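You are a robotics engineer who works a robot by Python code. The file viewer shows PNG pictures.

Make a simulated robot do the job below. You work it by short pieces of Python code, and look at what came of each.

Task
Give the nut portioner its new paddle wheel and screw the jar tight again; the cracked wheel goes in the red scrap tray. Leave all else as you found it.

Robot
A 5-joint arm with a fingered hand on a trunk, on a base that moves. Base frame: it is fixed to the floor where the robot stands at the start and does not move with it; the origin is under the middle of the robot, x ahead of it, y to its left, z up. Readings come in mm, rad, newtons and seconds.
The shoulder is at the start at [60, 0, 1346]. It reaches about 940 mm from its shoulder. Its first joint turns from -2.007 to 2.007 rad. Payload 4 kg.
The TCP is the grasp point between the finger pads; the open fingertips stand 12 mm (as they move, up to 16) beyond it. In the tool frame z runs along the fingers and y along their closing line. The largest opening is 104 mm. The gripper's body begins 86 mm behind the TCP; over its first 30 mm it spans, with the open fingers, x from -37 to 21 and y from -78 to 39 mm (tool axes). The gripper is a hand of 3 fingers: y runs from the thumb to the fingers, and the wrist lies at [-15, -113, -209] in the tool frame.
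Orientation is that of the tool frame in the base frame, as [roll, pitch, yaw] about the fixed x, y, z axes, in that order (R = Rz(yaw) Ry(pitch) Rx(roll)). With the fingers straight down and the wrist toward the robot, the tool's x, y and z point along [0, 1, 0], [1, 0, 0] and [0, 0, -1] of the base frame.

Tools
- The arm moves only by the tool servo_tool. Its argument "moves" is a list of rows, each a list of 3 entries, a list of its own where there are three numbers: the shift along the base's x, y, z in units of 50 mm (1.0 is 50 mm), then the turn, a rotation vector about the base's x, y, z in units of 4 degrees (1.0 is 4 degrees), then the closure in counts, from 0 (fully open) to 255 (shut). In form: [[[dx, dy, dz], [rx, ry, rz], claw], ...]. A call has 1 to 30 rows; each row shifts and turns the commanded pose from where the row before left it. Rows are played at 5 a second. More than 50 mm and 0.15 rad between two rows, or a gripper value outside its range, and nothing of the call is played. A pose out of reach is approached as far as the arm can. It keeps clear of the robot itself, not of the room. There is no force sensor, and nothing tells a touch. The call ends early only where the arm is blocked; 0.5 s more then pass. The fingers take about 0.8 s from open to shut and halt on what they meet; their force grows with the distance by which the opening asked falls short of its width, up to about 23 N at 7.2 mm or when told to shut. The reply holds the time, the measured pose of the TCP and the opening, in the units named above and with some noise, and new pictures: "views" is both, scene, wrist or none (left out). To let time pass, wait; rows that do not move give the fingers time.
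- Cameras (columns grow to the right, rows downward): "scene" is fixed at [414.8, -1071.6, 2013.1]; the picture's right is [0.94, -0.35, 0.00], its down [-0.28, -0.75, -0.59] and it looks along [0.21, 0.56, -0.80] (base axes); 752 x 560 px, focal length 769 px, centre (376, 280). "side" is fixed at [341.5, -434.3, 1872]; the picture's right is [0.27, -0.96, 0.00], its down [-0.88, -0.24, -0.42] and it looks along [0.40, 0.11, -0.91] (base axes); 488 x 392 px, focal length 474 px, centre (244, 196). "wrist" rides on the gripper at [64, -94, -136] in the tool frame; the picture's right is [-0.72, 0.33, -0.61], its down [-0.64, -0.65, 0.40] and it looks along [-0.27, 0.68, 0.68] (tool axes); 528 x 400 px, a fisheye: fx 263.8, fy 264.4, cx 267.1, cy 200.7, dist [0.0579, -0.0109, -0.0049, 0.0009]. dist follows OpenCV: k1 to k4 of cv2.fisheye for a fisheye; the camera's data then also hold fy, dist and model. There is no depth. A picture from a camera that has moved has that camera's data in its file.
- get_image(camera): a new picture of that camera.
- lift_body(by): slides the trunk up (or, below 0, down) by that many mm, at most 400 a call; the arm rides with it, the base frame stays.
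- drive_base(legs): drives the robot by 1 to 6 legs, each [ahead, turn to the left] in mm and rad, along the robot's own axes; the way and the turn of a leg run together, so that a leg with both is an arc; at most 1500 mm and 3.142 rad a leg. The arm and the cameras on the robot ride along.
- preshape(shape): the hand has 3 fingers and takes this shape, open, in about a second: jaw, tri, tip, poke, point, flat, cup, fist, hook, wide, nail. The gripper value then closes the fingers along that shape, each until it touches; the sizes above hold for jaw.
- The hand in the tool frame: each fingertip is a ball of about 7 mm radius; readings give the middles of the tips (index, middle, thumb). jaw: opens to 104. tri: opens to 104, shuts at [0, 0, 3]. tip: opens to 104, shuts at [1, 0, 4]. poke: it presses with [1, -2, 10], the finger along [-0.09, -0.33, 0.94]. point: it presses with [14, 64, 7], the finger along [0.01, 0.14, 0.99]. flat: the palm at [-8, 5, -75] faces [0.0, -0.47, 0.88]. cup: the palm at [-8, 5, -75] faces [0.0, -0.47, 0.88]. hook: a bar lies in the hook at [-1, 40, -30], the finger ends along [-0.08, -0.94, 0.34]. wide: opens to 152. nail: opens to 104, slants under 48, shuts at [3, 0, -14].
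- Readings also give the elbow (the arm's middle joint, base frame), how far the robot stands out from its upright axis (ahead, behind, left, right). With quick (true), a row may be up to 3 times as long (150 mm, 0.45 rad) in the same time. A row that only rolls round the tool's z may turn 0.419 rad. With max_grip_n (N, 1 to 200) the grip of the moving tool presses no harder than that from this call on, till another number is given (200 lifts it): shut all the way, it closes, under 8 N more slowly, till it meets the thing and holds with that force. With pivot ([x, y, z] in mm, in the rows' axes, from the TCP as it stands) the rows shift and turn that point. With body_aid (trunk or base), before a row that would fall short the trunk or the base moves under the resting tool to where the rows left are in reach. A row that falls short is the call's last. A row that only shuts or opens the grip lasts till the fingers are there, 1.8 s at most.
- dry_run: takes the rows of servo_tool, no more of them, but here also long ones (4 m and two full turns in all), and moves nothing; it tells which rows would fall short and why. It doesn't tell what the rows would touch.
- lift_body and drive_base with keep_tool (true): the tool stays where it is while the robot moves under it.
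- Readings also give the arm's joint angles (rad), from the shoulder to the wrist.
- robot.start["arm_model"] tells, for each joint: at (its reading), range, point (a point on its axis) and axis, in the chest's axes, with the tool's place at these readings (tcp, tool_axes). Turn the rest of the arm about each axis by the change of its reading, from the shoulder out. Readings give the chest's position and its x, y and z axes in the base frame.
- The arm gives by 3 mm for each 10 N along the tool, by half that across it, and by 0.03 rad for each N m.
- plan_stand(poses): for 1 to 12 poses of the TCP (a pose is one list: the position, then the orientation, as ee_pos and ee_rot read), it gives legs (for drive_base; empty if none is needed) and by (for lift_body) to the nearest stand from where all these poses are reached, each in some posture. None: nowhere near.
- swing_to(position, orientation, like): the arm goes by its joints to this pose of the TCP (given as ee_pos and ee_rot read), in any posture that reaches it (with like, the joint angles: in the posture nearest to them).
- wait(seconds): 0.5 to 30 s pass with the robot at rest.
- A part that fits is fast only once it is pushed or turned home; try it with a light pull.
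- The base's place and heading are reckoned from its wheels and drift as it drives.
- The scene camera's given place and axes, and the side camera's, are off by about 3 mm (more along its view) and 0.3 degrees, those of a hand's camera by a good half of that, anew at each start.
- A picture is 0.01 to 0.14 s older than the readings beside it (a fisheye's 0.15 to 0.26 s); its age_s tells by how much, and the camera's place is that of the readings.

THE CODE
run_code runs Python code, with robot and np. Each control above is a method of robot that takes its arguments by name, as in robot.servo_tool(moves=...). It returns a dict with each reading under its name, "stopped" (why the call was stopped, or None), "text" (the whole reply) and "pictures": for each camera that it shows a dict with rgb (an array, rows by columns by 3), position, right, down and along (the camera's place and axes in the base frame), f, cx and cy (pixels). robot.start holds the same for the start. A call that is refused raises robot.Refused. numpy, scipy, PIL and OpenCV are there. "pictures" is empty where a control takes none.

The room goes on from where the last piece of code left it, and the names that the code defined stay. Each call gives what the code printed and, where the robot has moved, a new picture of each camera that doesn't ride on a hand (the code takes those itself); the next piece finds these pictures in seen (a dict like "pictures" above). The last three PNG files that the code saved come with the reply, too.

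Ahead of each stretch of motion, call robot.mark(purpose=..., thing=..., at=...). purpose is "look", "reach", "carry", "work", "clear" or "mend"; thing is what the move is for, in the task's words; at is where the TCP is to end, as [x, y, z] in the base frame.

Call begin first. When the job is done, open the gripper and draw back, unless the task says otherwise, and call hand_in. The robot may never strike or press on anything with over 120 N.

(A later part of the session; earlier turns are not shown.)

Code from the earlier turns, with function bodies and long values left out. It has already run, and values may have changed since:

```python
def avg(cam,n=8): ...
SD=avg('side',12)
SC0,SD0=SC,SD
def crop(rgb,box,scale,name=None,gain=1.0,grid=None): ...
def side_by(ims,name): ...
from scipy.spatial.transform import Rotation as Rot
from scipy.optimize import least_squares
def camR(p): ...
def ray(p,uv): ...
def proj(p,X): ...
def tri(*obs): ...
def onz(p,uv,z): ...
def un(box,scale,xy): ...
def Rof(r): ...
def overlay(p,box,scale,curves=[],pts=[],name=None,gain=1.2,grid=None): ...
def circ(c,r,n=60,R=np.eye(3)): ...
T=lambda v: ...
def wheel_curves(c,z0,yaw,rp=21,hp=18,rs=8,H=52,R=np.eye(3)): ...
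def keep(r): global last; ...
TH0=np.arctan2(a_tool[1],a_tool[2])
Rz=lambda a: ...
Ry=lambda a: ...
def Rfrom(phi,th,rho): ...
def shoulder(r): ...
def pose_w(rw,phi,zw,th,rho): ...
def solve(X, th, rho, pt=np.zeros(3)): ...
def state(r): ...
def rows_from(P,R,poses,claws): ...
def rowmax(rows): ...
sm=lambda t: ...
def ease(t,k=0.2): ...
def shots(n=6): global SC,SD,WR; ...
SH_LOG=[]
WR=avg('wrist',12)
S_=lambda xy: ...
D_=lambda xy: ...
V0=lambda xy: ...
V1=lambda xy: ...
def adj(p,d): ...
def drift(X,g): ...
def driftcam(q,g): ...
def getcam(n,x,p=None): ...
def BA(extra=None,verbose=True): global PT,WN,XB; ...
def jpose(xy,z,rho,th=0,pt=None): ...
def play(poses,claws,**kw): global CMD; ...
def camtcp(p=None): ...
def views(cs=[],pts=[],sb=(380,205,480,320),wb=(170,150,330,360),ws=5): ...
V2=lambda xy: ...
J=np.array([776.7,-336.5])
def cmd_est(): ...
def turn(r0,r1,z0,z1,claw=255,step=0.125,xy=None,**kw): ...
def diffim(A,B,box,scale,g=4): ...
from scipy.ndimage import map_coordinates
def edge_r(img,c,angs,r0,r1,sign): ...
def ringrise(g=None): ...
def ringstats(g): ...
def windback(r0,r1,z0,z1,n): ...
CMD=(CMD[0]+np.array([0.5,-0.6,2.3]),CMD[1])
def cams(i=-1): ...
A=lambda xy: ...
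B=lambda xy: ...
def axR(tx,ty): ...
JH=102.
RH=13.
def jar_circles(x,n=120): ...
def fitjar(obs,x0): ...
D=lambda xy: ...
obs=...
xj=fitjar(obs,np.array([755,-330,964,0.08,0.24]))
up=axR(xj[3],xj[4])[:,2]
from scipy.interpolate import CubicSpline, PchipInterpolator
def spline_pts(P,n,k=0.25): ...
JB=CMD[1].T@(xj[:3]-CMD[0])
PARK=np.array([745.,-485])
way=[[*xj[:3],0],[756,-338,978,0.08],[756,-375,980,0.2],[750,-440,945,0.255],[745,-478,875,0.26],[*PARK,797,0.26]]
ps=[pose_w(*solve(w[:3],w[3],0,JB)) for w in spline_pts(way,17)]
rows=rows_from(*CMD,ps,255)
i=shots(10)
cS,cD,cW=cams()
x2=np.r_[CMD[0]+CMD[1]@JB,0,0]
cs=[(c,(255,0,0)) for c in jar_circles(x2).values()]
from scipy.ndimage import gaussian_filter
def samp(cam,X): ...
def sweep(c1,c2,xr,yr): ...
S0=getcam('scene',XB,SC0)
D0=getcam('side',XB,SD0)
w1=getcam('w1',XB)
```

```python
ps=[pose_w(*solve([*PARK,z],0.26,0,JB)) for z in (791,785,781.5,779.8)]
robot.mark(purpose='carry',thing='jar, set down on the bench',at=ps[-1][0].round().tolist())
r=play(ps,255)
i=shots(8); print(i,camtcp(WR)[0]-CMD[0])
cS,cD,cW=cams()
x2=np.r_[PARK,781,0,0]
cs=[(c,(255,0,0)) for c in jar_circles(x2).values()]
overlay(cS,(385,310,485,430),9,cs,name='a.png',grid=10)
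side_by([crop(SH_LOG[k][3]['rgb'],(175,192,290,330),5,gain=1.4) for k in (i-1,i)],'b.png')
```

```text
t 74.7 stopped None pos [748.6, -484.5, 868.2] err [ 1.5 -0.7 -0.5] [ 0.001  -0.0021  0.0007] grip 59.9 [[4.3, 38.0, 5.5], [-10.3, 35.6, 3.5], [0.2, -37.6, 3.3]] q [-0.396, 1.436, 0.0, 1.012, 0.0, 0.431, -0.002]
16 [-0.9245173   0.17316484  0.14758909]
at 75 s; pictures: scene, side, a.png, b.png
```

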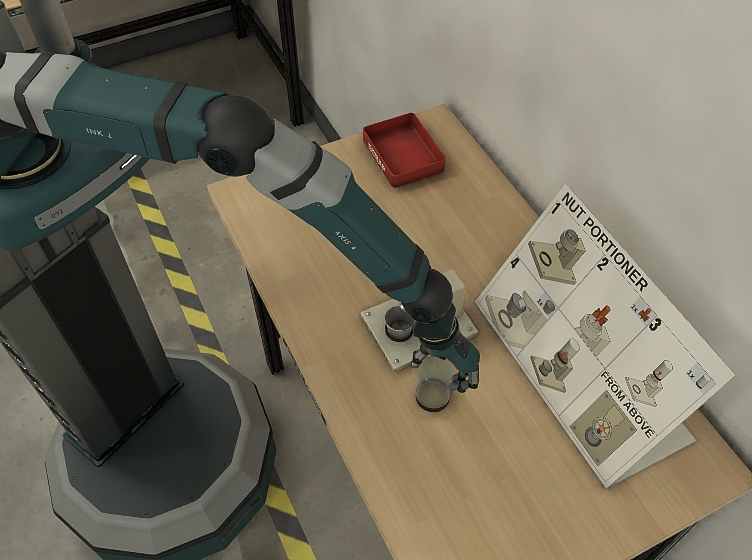

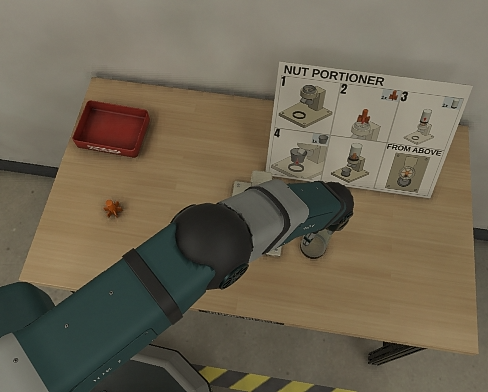

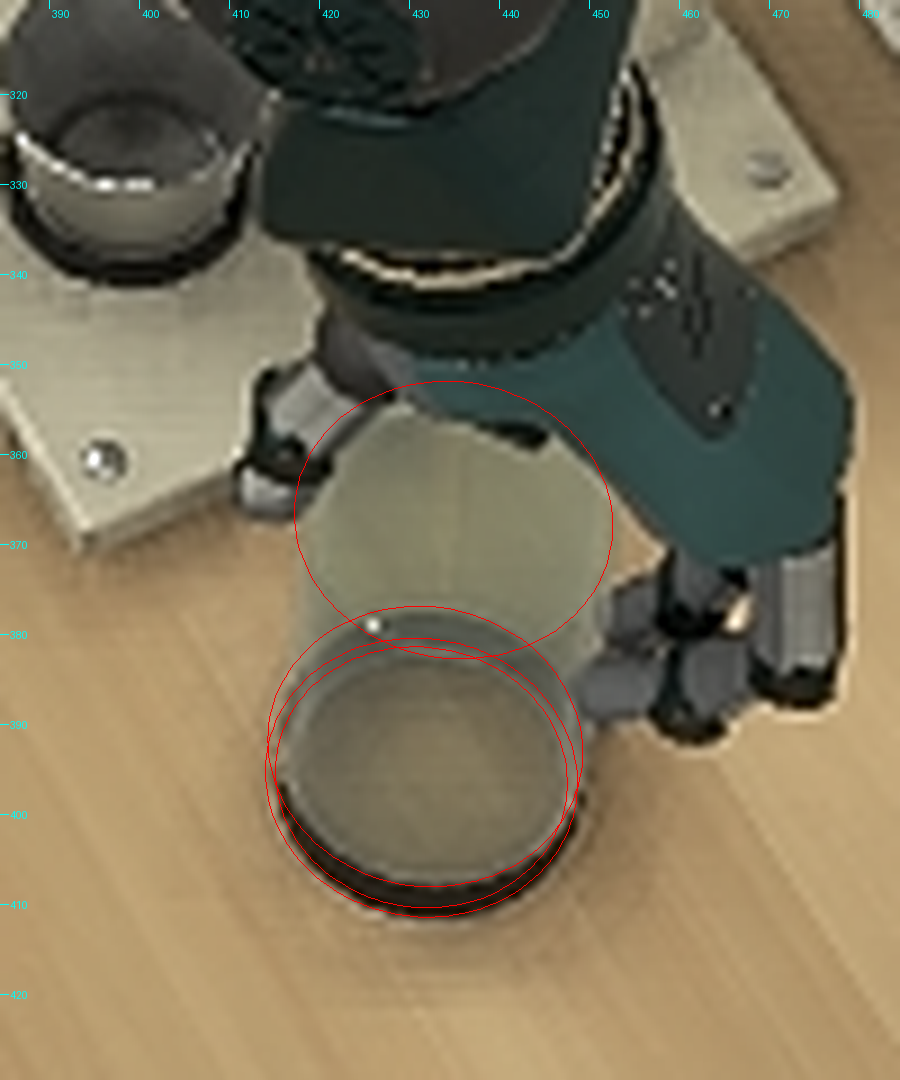

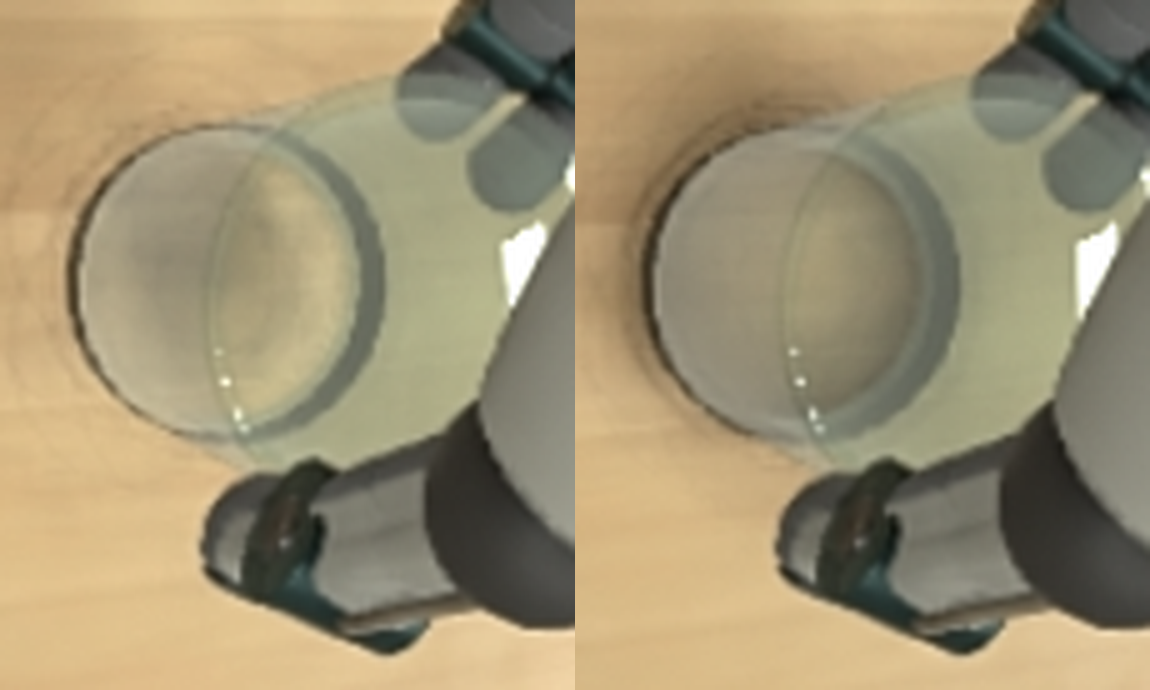

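```python
g=pose_w(*solve([*PARK,777.8],0.26,0,JB))
r=play([g],255)
robot.mark(purpose='clear',thing='jar',at=[747,-484,960])
ST=np.array([-2.0,0,3.5])   # where a held stem's axis passes, at the tips' height
r=play([g],20)
i=shots(4)
P0_=CMD[0]+CMD[1]@ST
way=[[*P0_,0.26],[P0_[0],P0_[1],P0_[2]+45,0.28],[748,-470,955,0.38],[762,-400,992,0.58],[*J,978,TH0]]
W_=spline_pts(way,13); ps=[pose_w(*solve(w[:3],w[3],0,ST)) for w in W_]
cl=[20,20,20,20,20,30,50,70,90,110,125,135,135]
robot.mark(purpose='reach',thing='cracked paddle wheel',at=ps[-1][0].round().tolist())
r=play(ps,cl)
i=shots(10); print(i,camtcp(WR)[0]-CMD[0],cmd_est()-CMD[0])
views([(circ([*J,947.7],8),(0,255,255)),(circ([*J,917],27),(255,255,0))],sb=(380,215,480,320),wb=(150,170,300,320),ws=7)
```

```text
t 75.3 stopped None pos [747.1, -484.7, 867.2] err [ 0.  -0.9  0.5] [-0.0007 -0.001   0.0017] grip 59.6 [[4.6, 37.1, 5.4], [-10.3, 35.6, 3.5], [0.2, -37.6, 3.3]] q [-0.394, 1.44, 0.0, 1.011, 0.0, 0.431, -0.002]
t 76.5 stopped None pos [748.6, -485.6, 866.6] err [ 1.5 -1.8 -0.1] [ 0.0002 -0.0015  0.0027] grip 96.1 [[6.7, 54.2, 4.4], [-11.0, 54.6, 4.8], [0.4, -56.0, 3.4]] q [-0.396, 1.442, 0.0, 1.009, 0.0, 0.431, -0.002]
t 79.6 stopped None pos [777.5, -334.5, 980.4] err [ 0.1  0.1 -1.1] [ 0.0034  0.0005 -0.002 ] grip 46.8 [[6.0, 29.1, 4.1], [-10.9, 31.9, 3.5], [0.3, -28.9, 2.4]] q [-0.639, 0.981, 0.0, 1.77, 0.0, -0.255, 0.002]
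18 [-1.01950405 -0.53577848 -0.38339758] [-0.0009061  -0.20943356 -0.23333333]
at 80 s; pictures: scene, side, a.png, b.png
```

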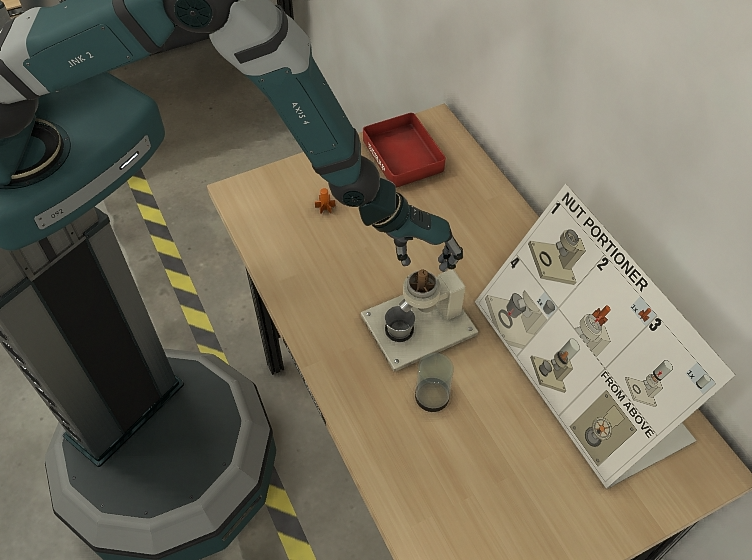

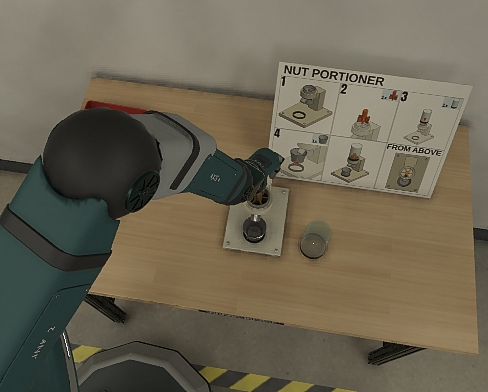

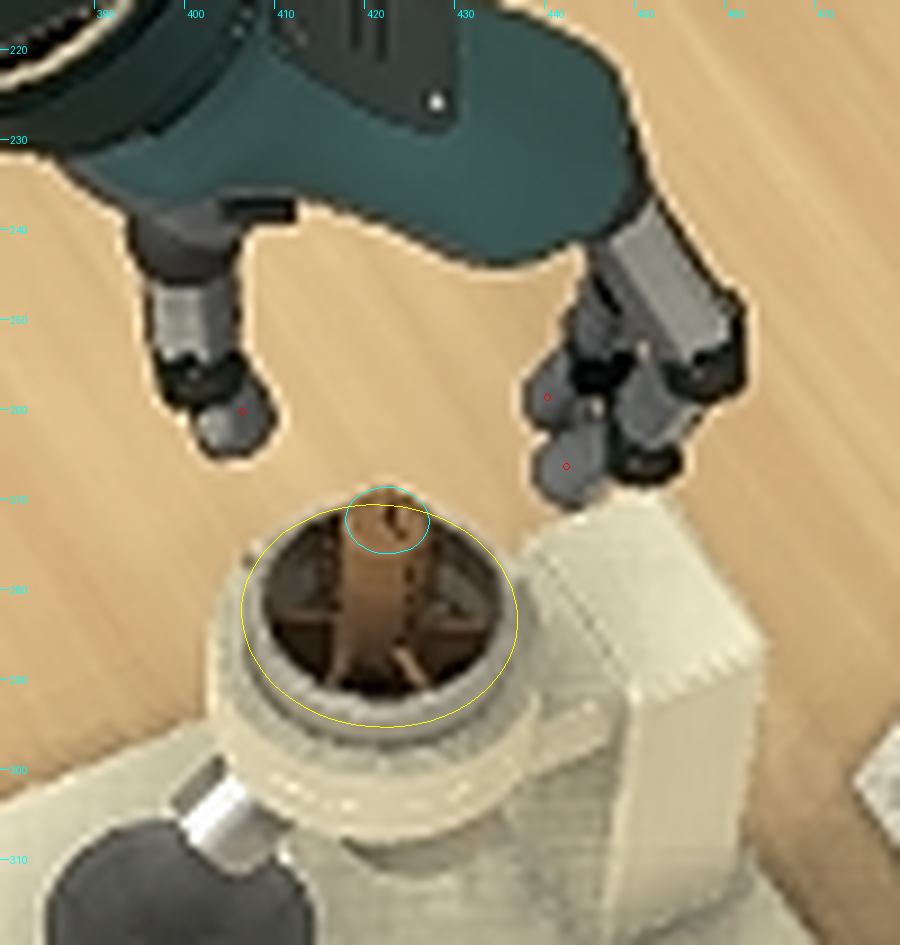

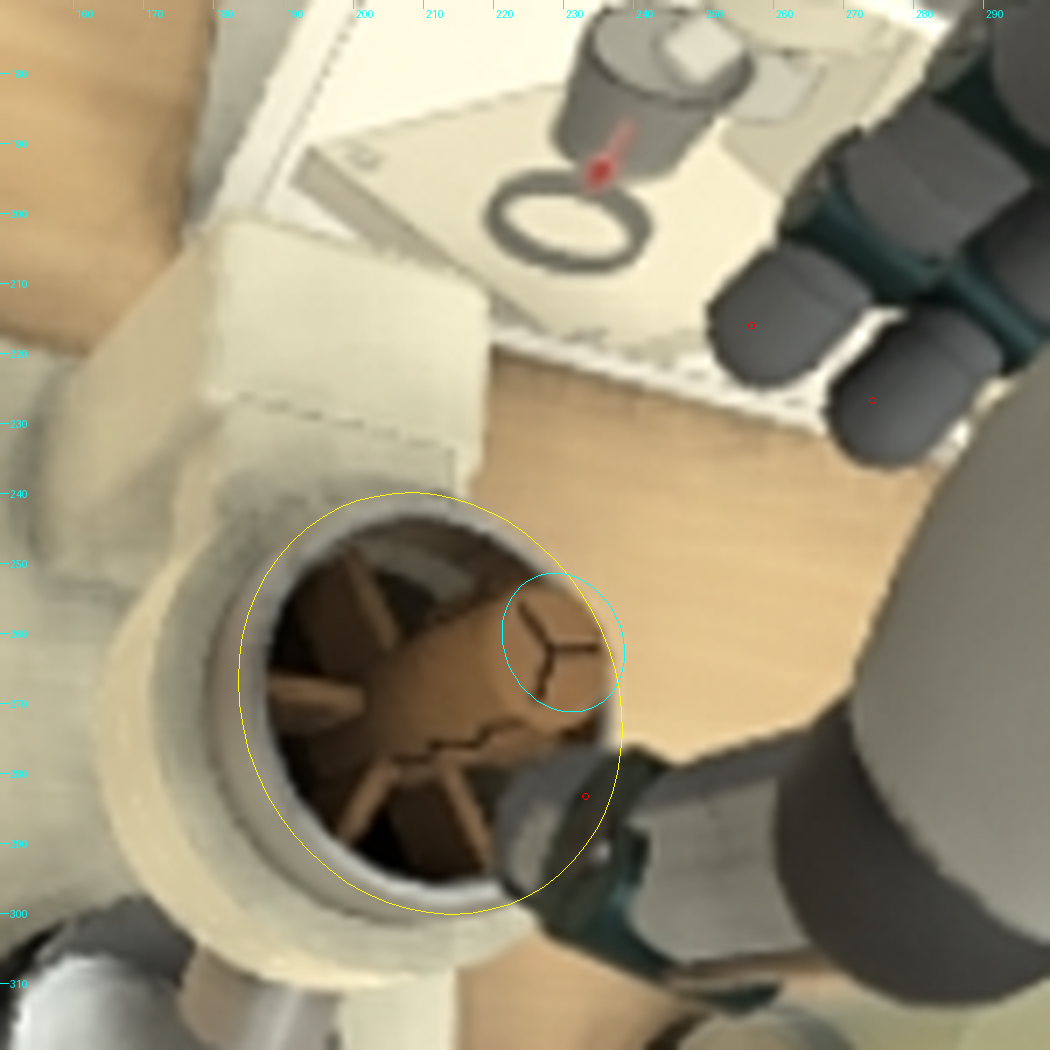

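```python
def spose(xy,z,th=None,rho=0,pt=None): return pose_w(*solve([xy[0],xy[1],z],TH0 if th is None else th,rho,ST if pt is None else pt))
ZG=934.5
ps=[spose(J,978+(ZG-978)*float(ease(k/5,0.4))) for k in range(1,6)]
robot.mark(purpose='reach',thing='cracked paddle wheel',at=ps[-1][0].round().tolist())
r=play(ps,[140,150,158,165,170])
i0=shots(8)
r=play([ps[-1]],255,max_grip_n=200)
i=shots(10); print(i,camtcp(WR)[0]-CMD[0],cmd_est()-CMD[0])
views([(circ([*J,947.7],8),(0,255,255)),(circ([*J,917],27),(255,255,0))],sb=(380,215,480,320),wb=(170,170,320,320),ws=7)
crop(SH_LOG[i0][3]['rgb'],(170,170,320,320),7,'c.png',gain=1.4)
```

```text
t 81.1 stopped None pos [777.0, -335.2, 938.0] err [-0.4 -0.6  0. ] [ 0.0034  0.0005 -0.002 ] grip 33.0 [[5.5, 20.2, 2.9], [-11.0, 24.6, 4.3], [0.1, -20.8, 2.8]] q [-0.639, 1.093, 0.0, 1.707, 0.0, -0.305, 0.002]
t 82.4 stopped None pos [778.1, -334.7, 938.1] err [ 0.7 -0.1  0.1] [ 0.0034  0.0005 -0.002 ] grip 8.8 [[6.5, 12.3, 3.6], [-11.1, 9.4, 4.5], [0.6, -16.8, 3.2]] q [-0.639, 1.094, 0.0, 1.705, 0.0, -0.305, 0.002]
20 [-0.29744396 -0.10859572 -0.12335817] [-0.66238668 -0.24550453  0.3       ]
at 82 s; pictures: scene, side, a.png, b.png, c.png
```

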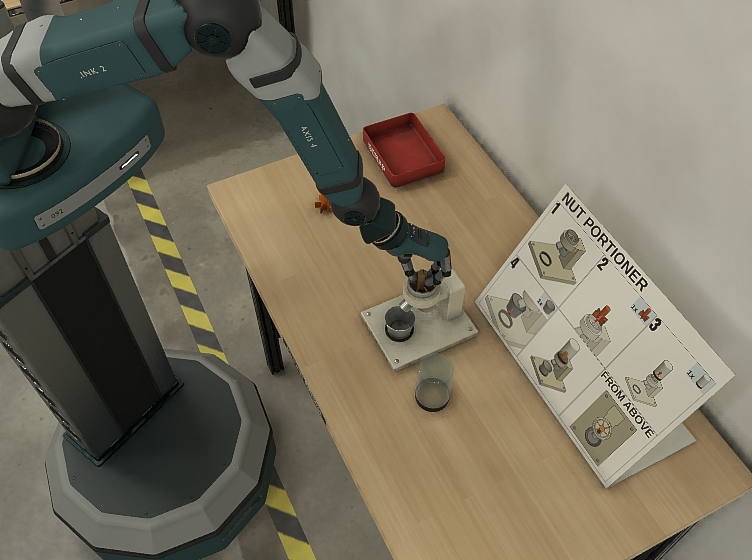

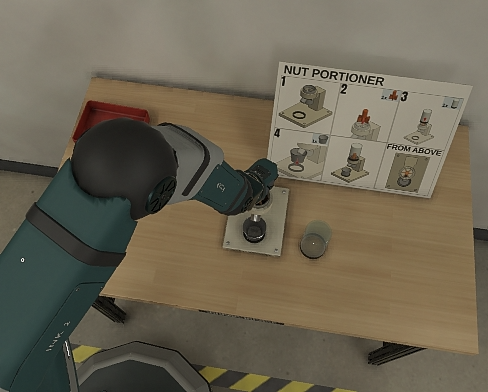

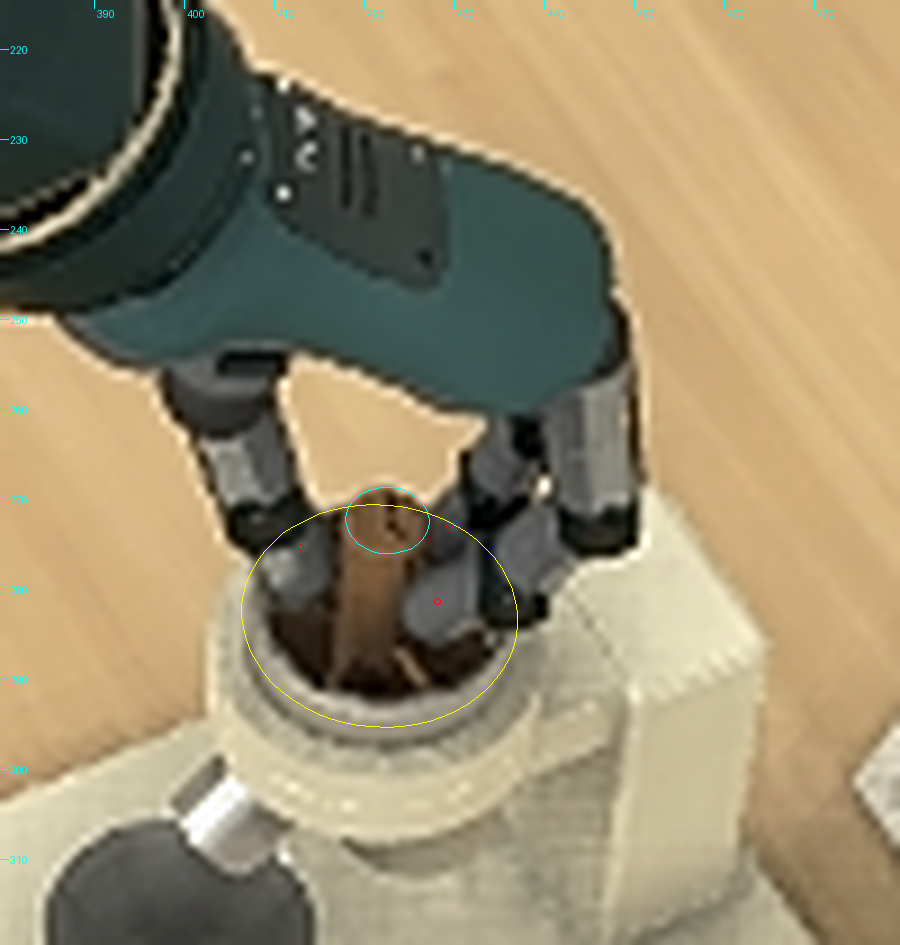

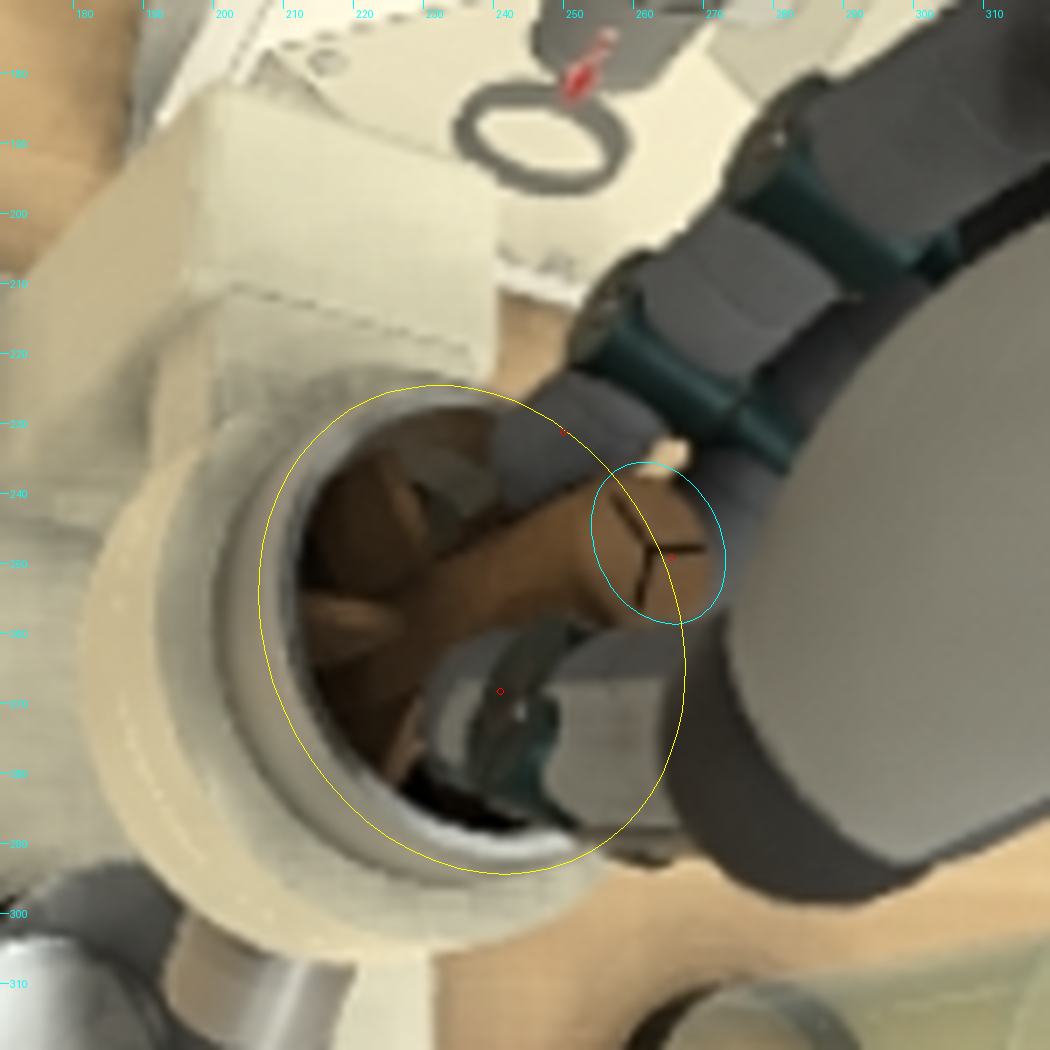

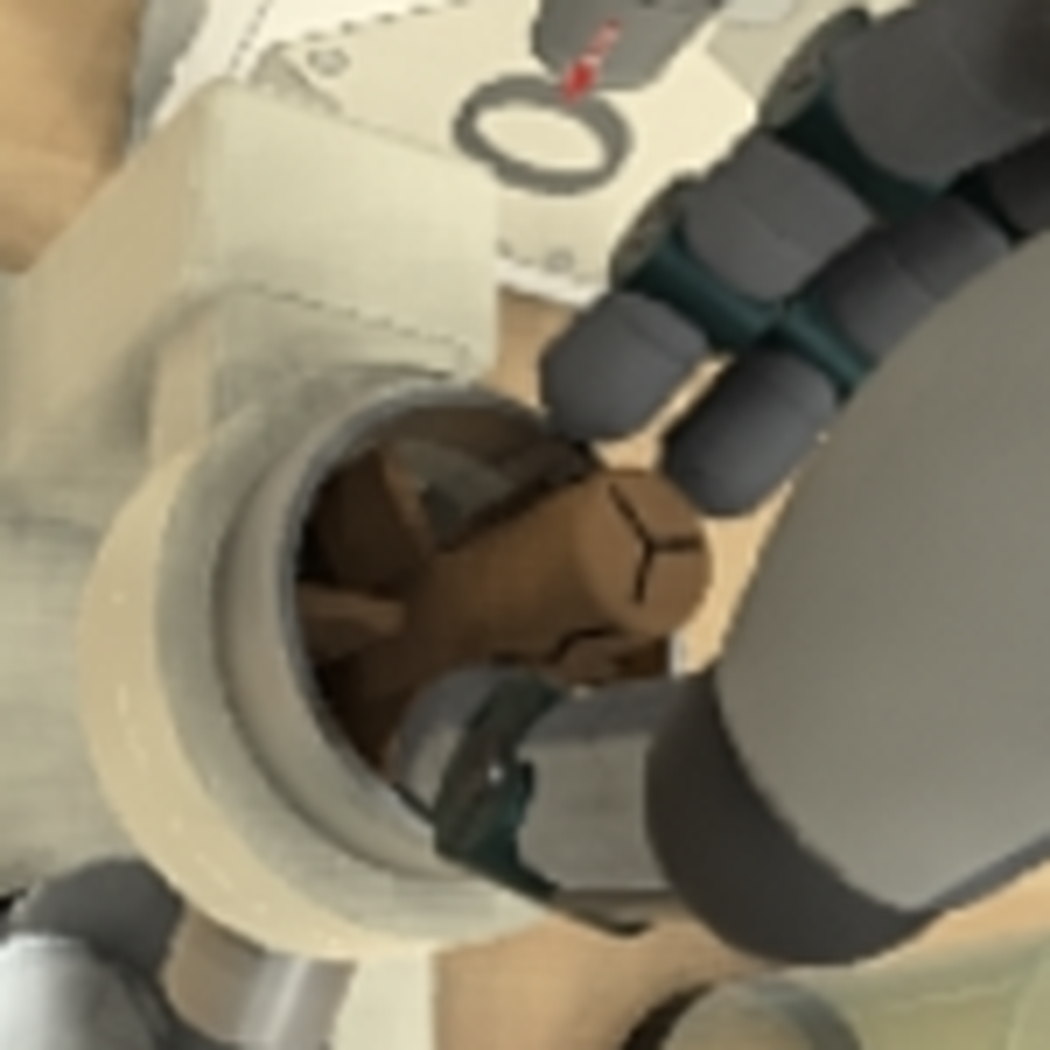

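```python
REF_SEAT=dict(cmd=CMD,shot=i,tips=last['fingertips'])
zs=[ZG+2,ZG+5,ZG+9,ZG+14,ZG+21,ZG+31,ZG+44,ZG+57,ZG+67,ZG+71]
ps=[spose(J,z) for z in zs]
robot.mark(purpose='work',thing='pull out the cracked wheel',at=ps[-1][0].round().tolist())
r=play(ps,255)
i=shots(16); print(i,camtcp(WR)[0]-CMD[0])
views([],sb=(380,200,480,320),wb=(150,190,300,330),ws=7)
crop(WR['rgb'],(165,240,235,310),14,'c.png',gain=2.0,grid=10)
```

```text
t 84.8 stopped None pos [776.1, -335.2, 1009.1] err [-1.3 -0.6  0.1] [ 0.0015  0.0012 -0.002 ] grip 7.9 [[7.4, 9.8, 4.7], [-11.2, 8.3, 3.3], [0.5, -13.3, 2.1]] q [-0.639, 0.908, 0.0, 1.806, 0.0, -0.218, 0.002]
21 [-1.13958548 -1.46955324 -0.40053589]
at 85 s; pictures: scene, side, a.png, b.png, c.png
```

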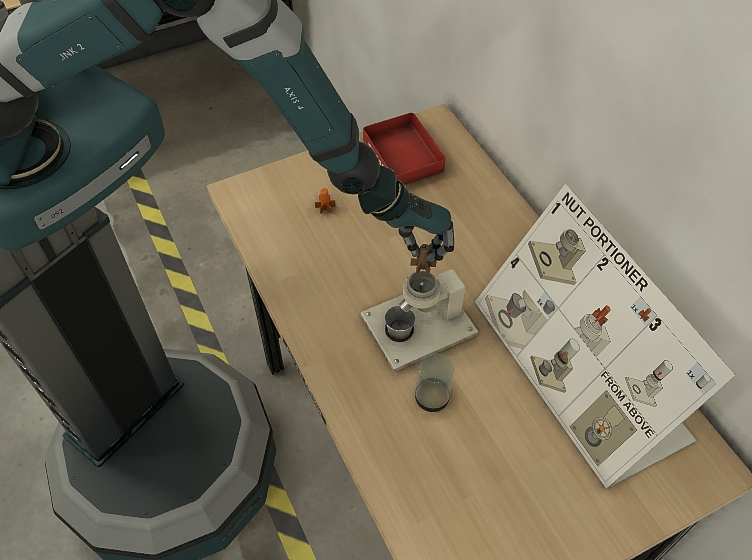

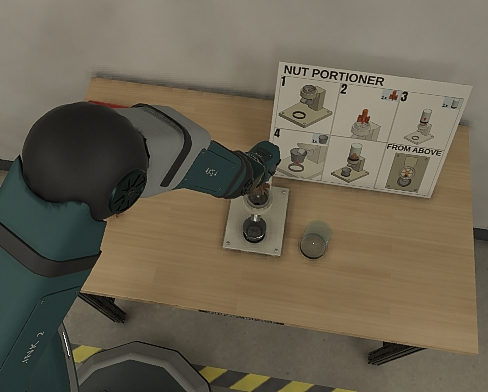

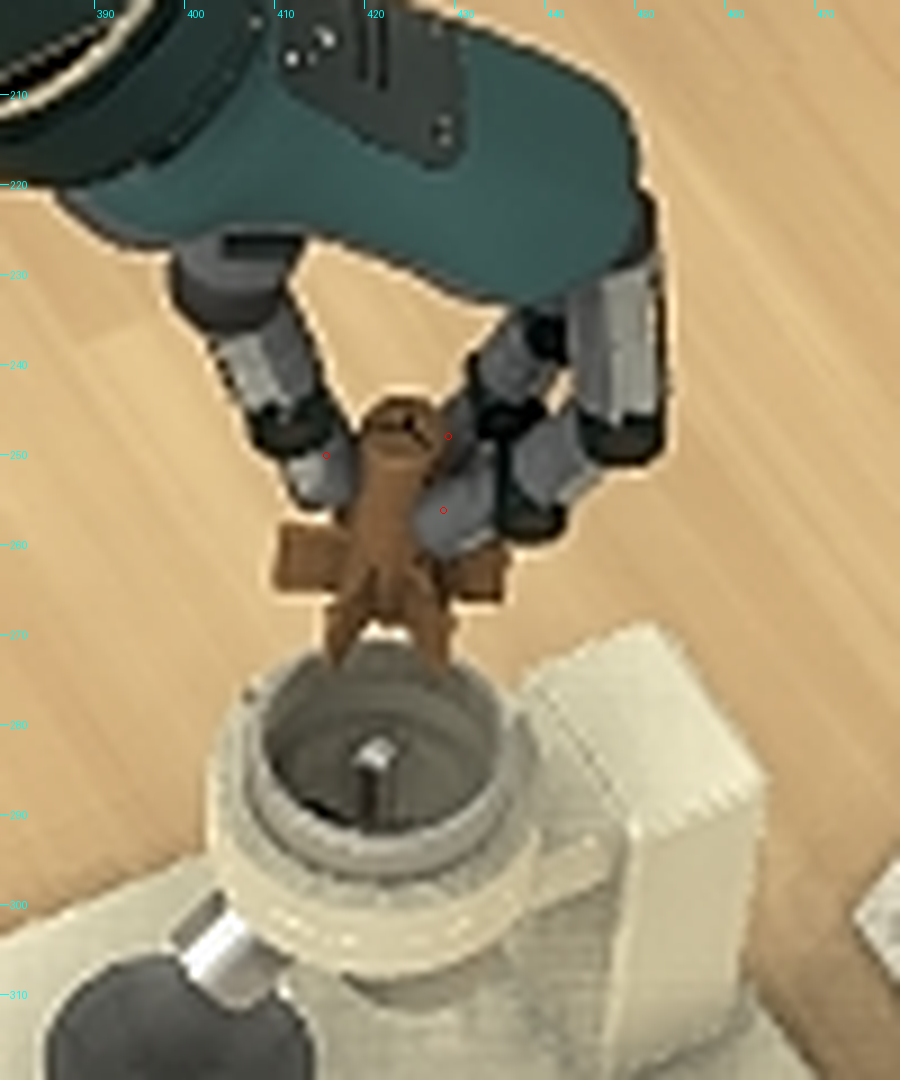

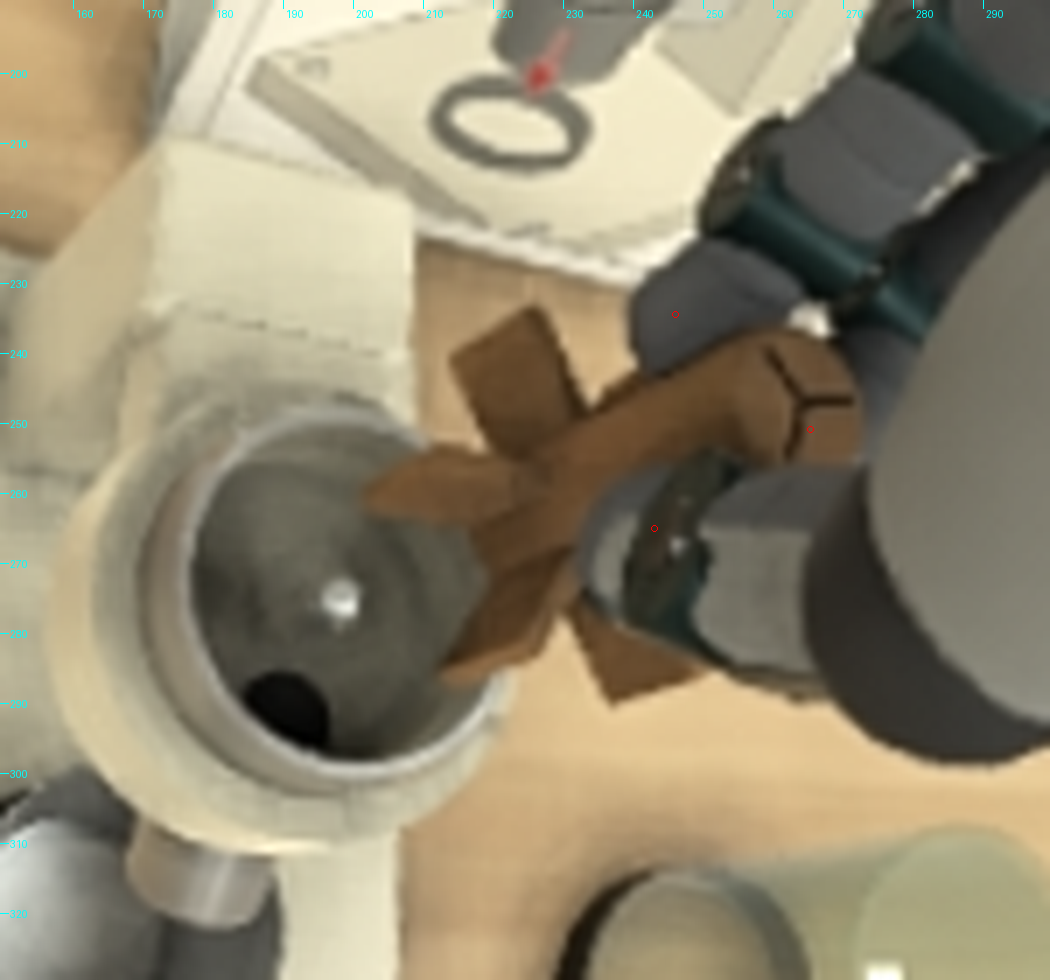

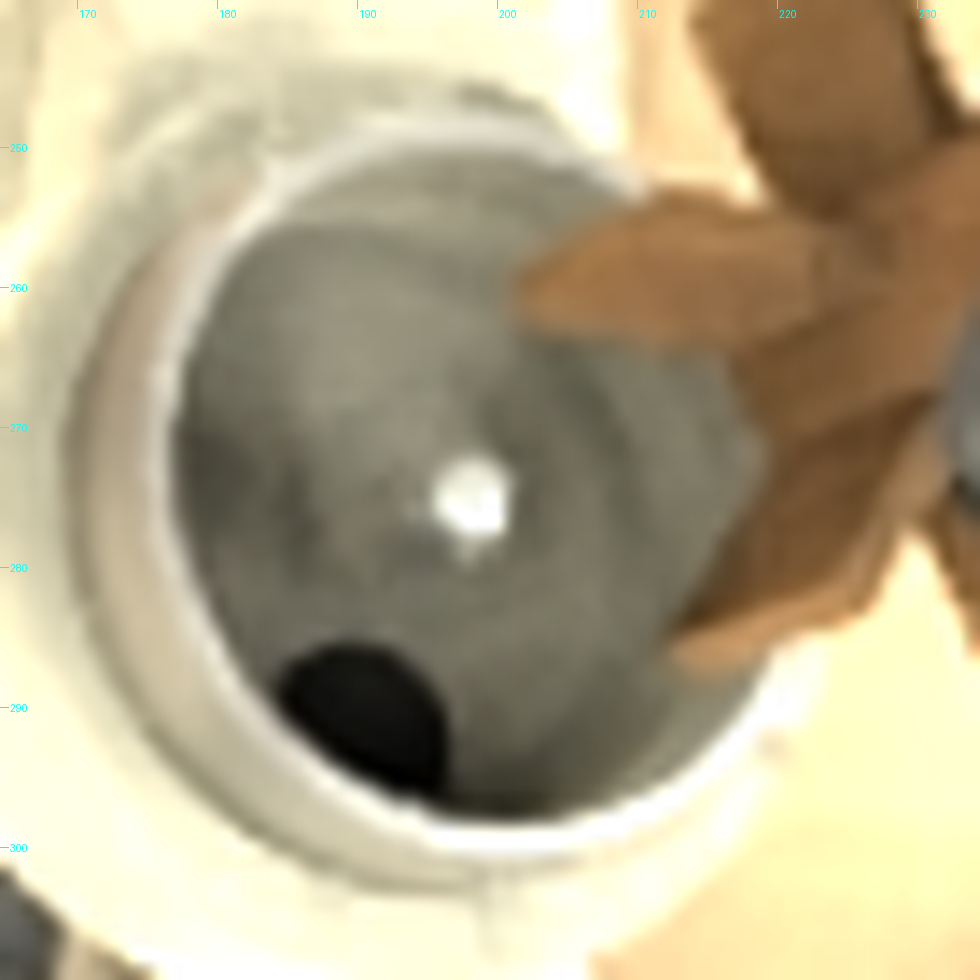

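```python
cS,cD,cW=cams()
print('shaft top',tri((cS,un((380,200),9,(376,752))),(cW,un((165,240),14,(472,500)))))
SHAFT_SHOT=i
TR=np.array([892.,66])
way=[[*J,ZG+71],[795,-270,1000],[850,-80,950],[887,45,885],[*TR,850],[*TR,821.5]]
ps=[spose(w[:2],w[2]) for w in spline_pts(way,17)]
rows=rows_from(*CMD,ps,255); print(rowmax(rows)); print(robot.dry_run(moves=rows)['text'])
robot.mark(purpose='carry',thing='cracked wheel, to the red scrap tray',at=ps[-1][0].round().tolist())
r=play(ps,255)
i=shots(8); print(i,camtcp(WR)[0]-CMD[0])
views([(circ([*TR,784],21),(0,255,255))],sb=(350,90,460,200),wb=(120,130,340,340),ws=4.5)
```

```text
shaft top (array([ 776. , -336.5,  916.5]), [0.0, 0.0])
(np.float64(40.316087223472735), np.float64(0.06341290276811475))
every row is in reach
fingertips at the last pose, as now bent (base frame): [[899.0, 77.0, 821.0], [902.0, 59.0, 822.0], [879.0, 64.0, 823.0]]
t 88.7 stopped None pos [891.2, 69.1, 829.6] err [-0.2  1.2  4.6] [-0.0002 -0.0028  0.0015] grip 2.3 [[5.8, -4.4, -0.2], [-12.5, 15.7, 6.7], [-4.2, -5.5, 2.0]] q [-1.278, 1.642, 0.0, 0.801, 0.0, 0.047, -0.002]
22 [-1.36212426  0.3834815   3.21382596]
at 89 s; pictures: scene, side, a.png, b.png
```

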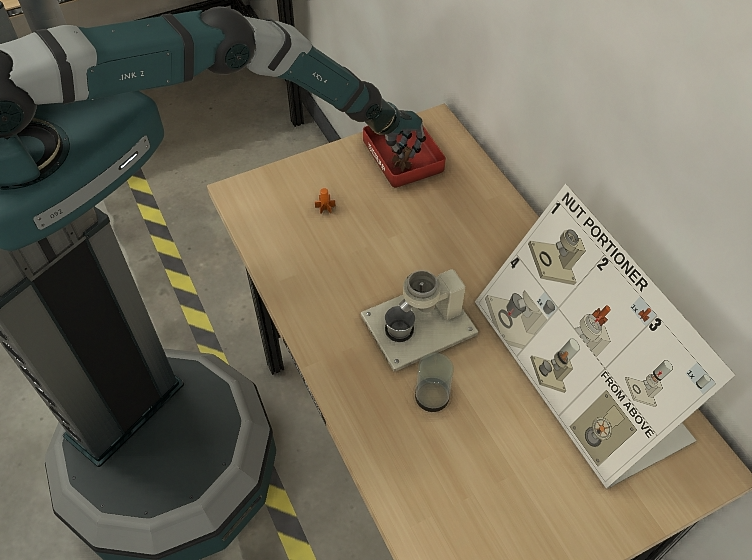

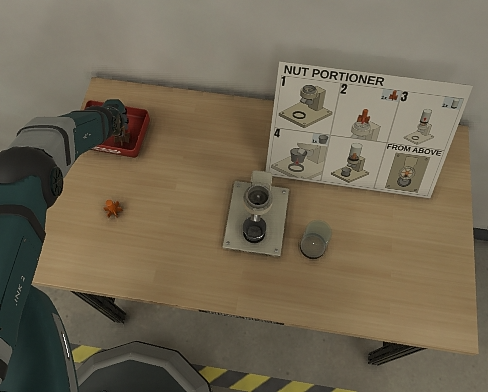

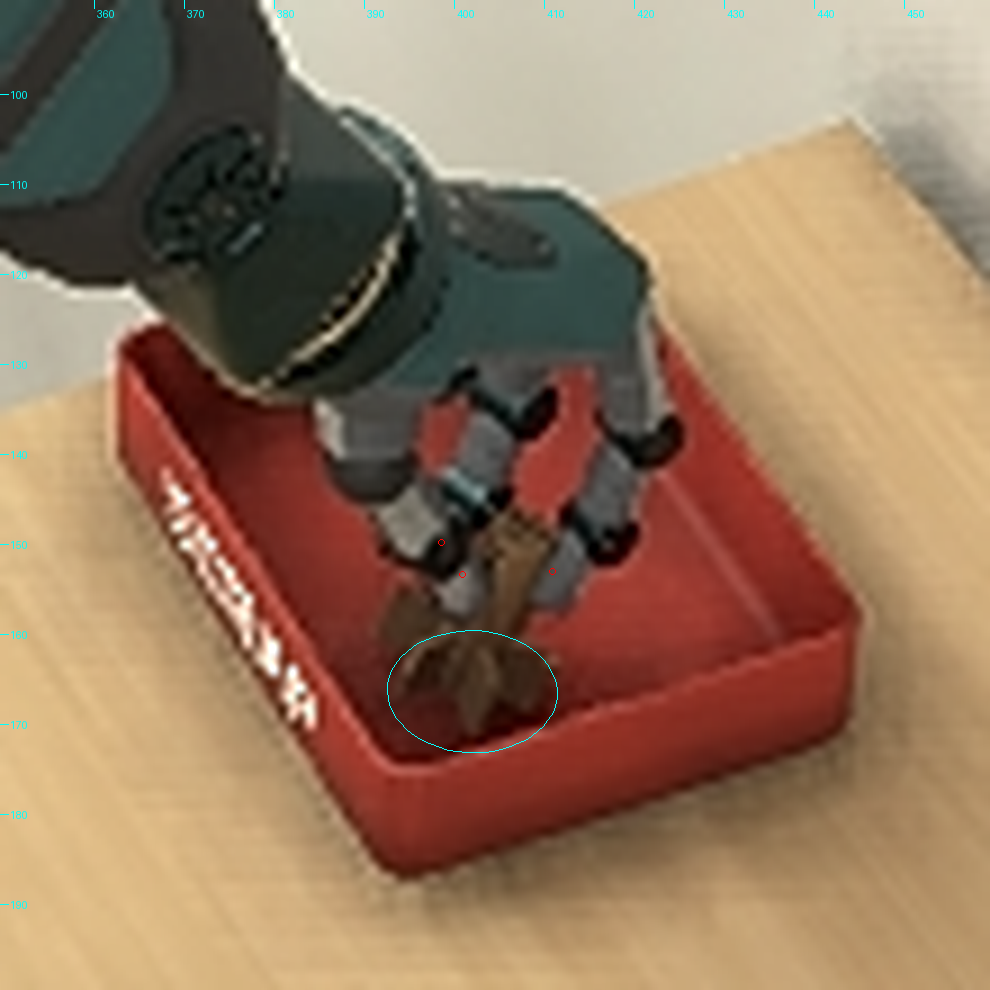

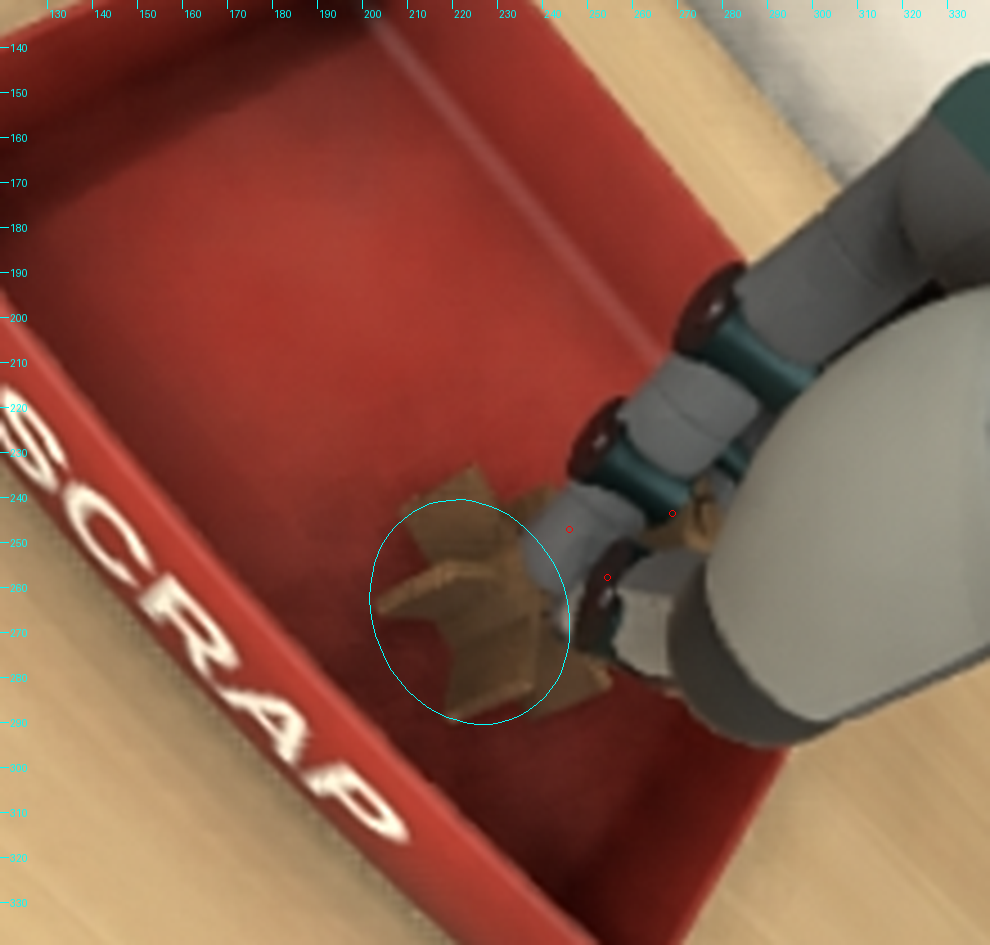

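```python
robot.mark(purpose='clear',thing='cracked wheel',at=[892,66,880])
g=spose(TR,824)
r=play([g],145)
i=shots(4)
d=cmd_est()-CMD[0]; print(d)
views([],sb=(350,90,460,200),wb=(120,130,340,340),ws=4.5)
```

```text
t 89.4 stopped None pos [889.5, 67.1, 827.2] err [-1.9 -0.8 -0.3] [-0.0005 -0.0018  0.0025] grip 12.5 [[6.2, 0.4, -1.1], [-12.7, 22.4, 7.2], [-4.9, -11.5, 0.8]] q [-1.278, 1.639, 0.0, 0.81, 0.0, 0.045, -0.002]
[11.33957043  5.62837445  0.4       ]
at 90 s; pictures: scene, side, a.png, b.png
```

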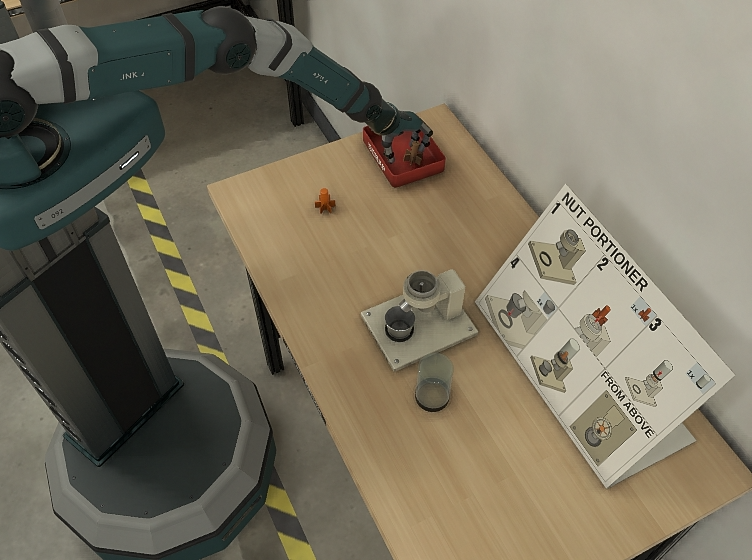

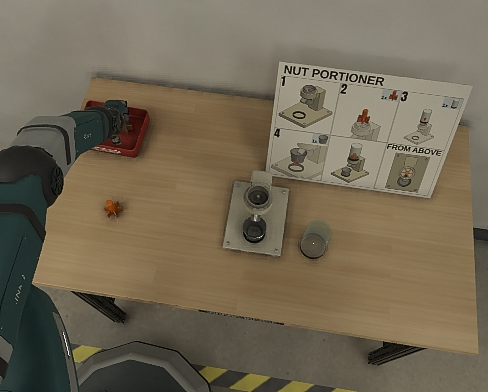

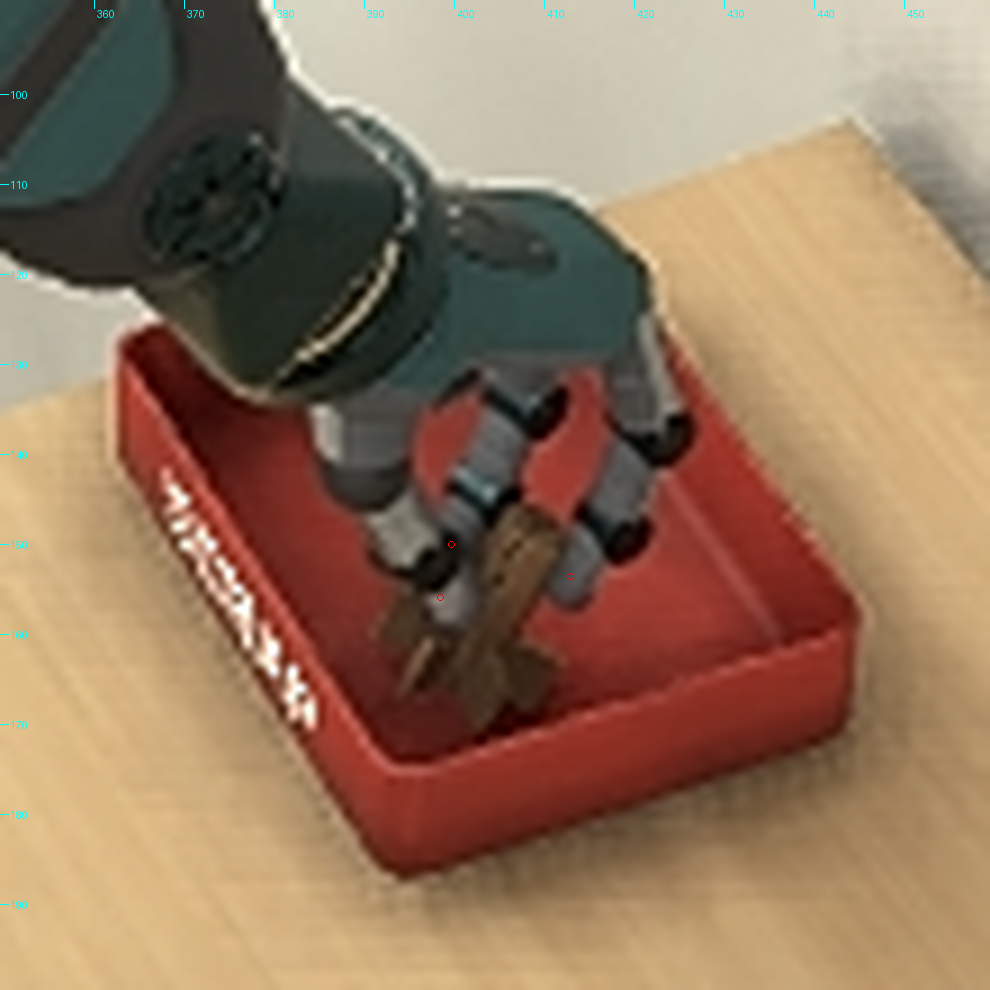

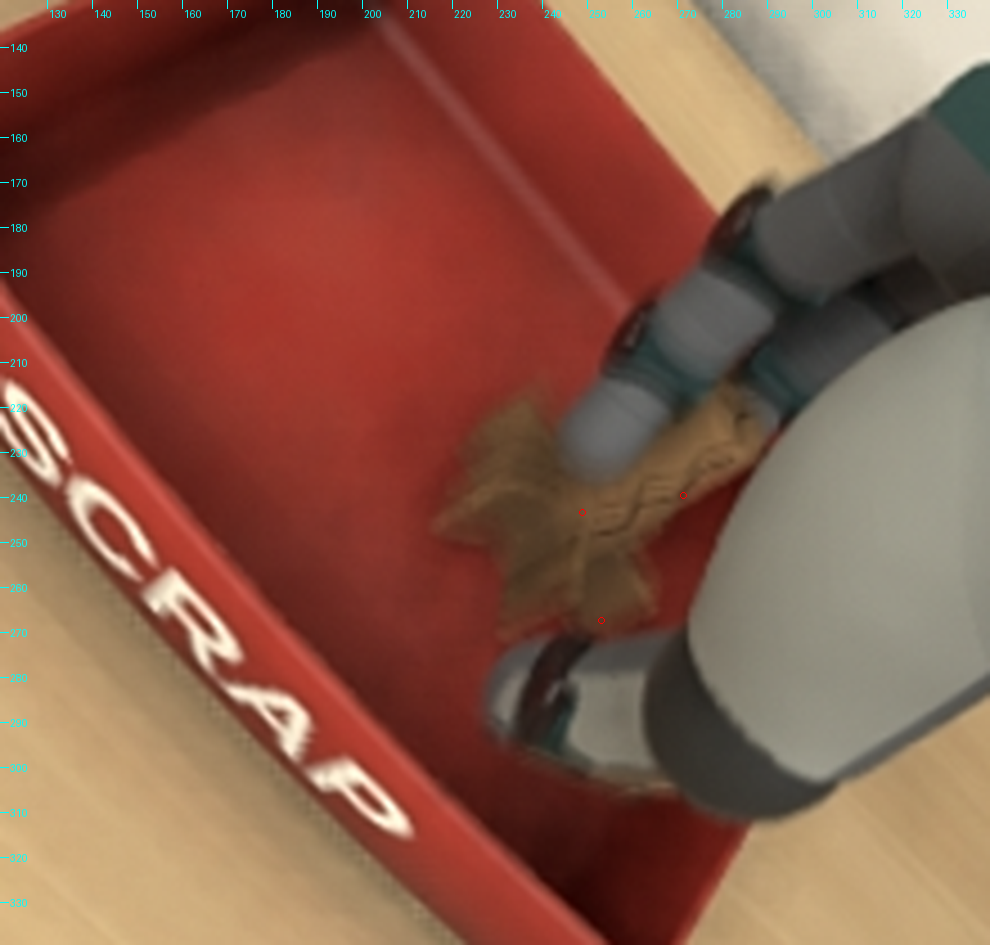

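```python
r=keep(robot.wait(seconds=0.5)); print(r['ee_pos'],r['grip_width'],r['fingertips'])
i=shots(8)
print(cmd_est()-CMD[0])
views([],sb=(350,90,460,200),wb=(150,130,370,340),ws=4.5)
crop(SD['rgb'],(80,85,160,165),11,'c.png',gain=1.9)
```

```text
[889.6, 67.3, 826.9] 46.5 [[5.6, 29.1, 3.6], [-10.9, 30.1, 4.4], [-0.2, -30.0, 3.4]]
[ 0.00134367 -0.31986062  0.23333333]
at 91 s; pictures: scene, side, a.png, b.png, c.png
```

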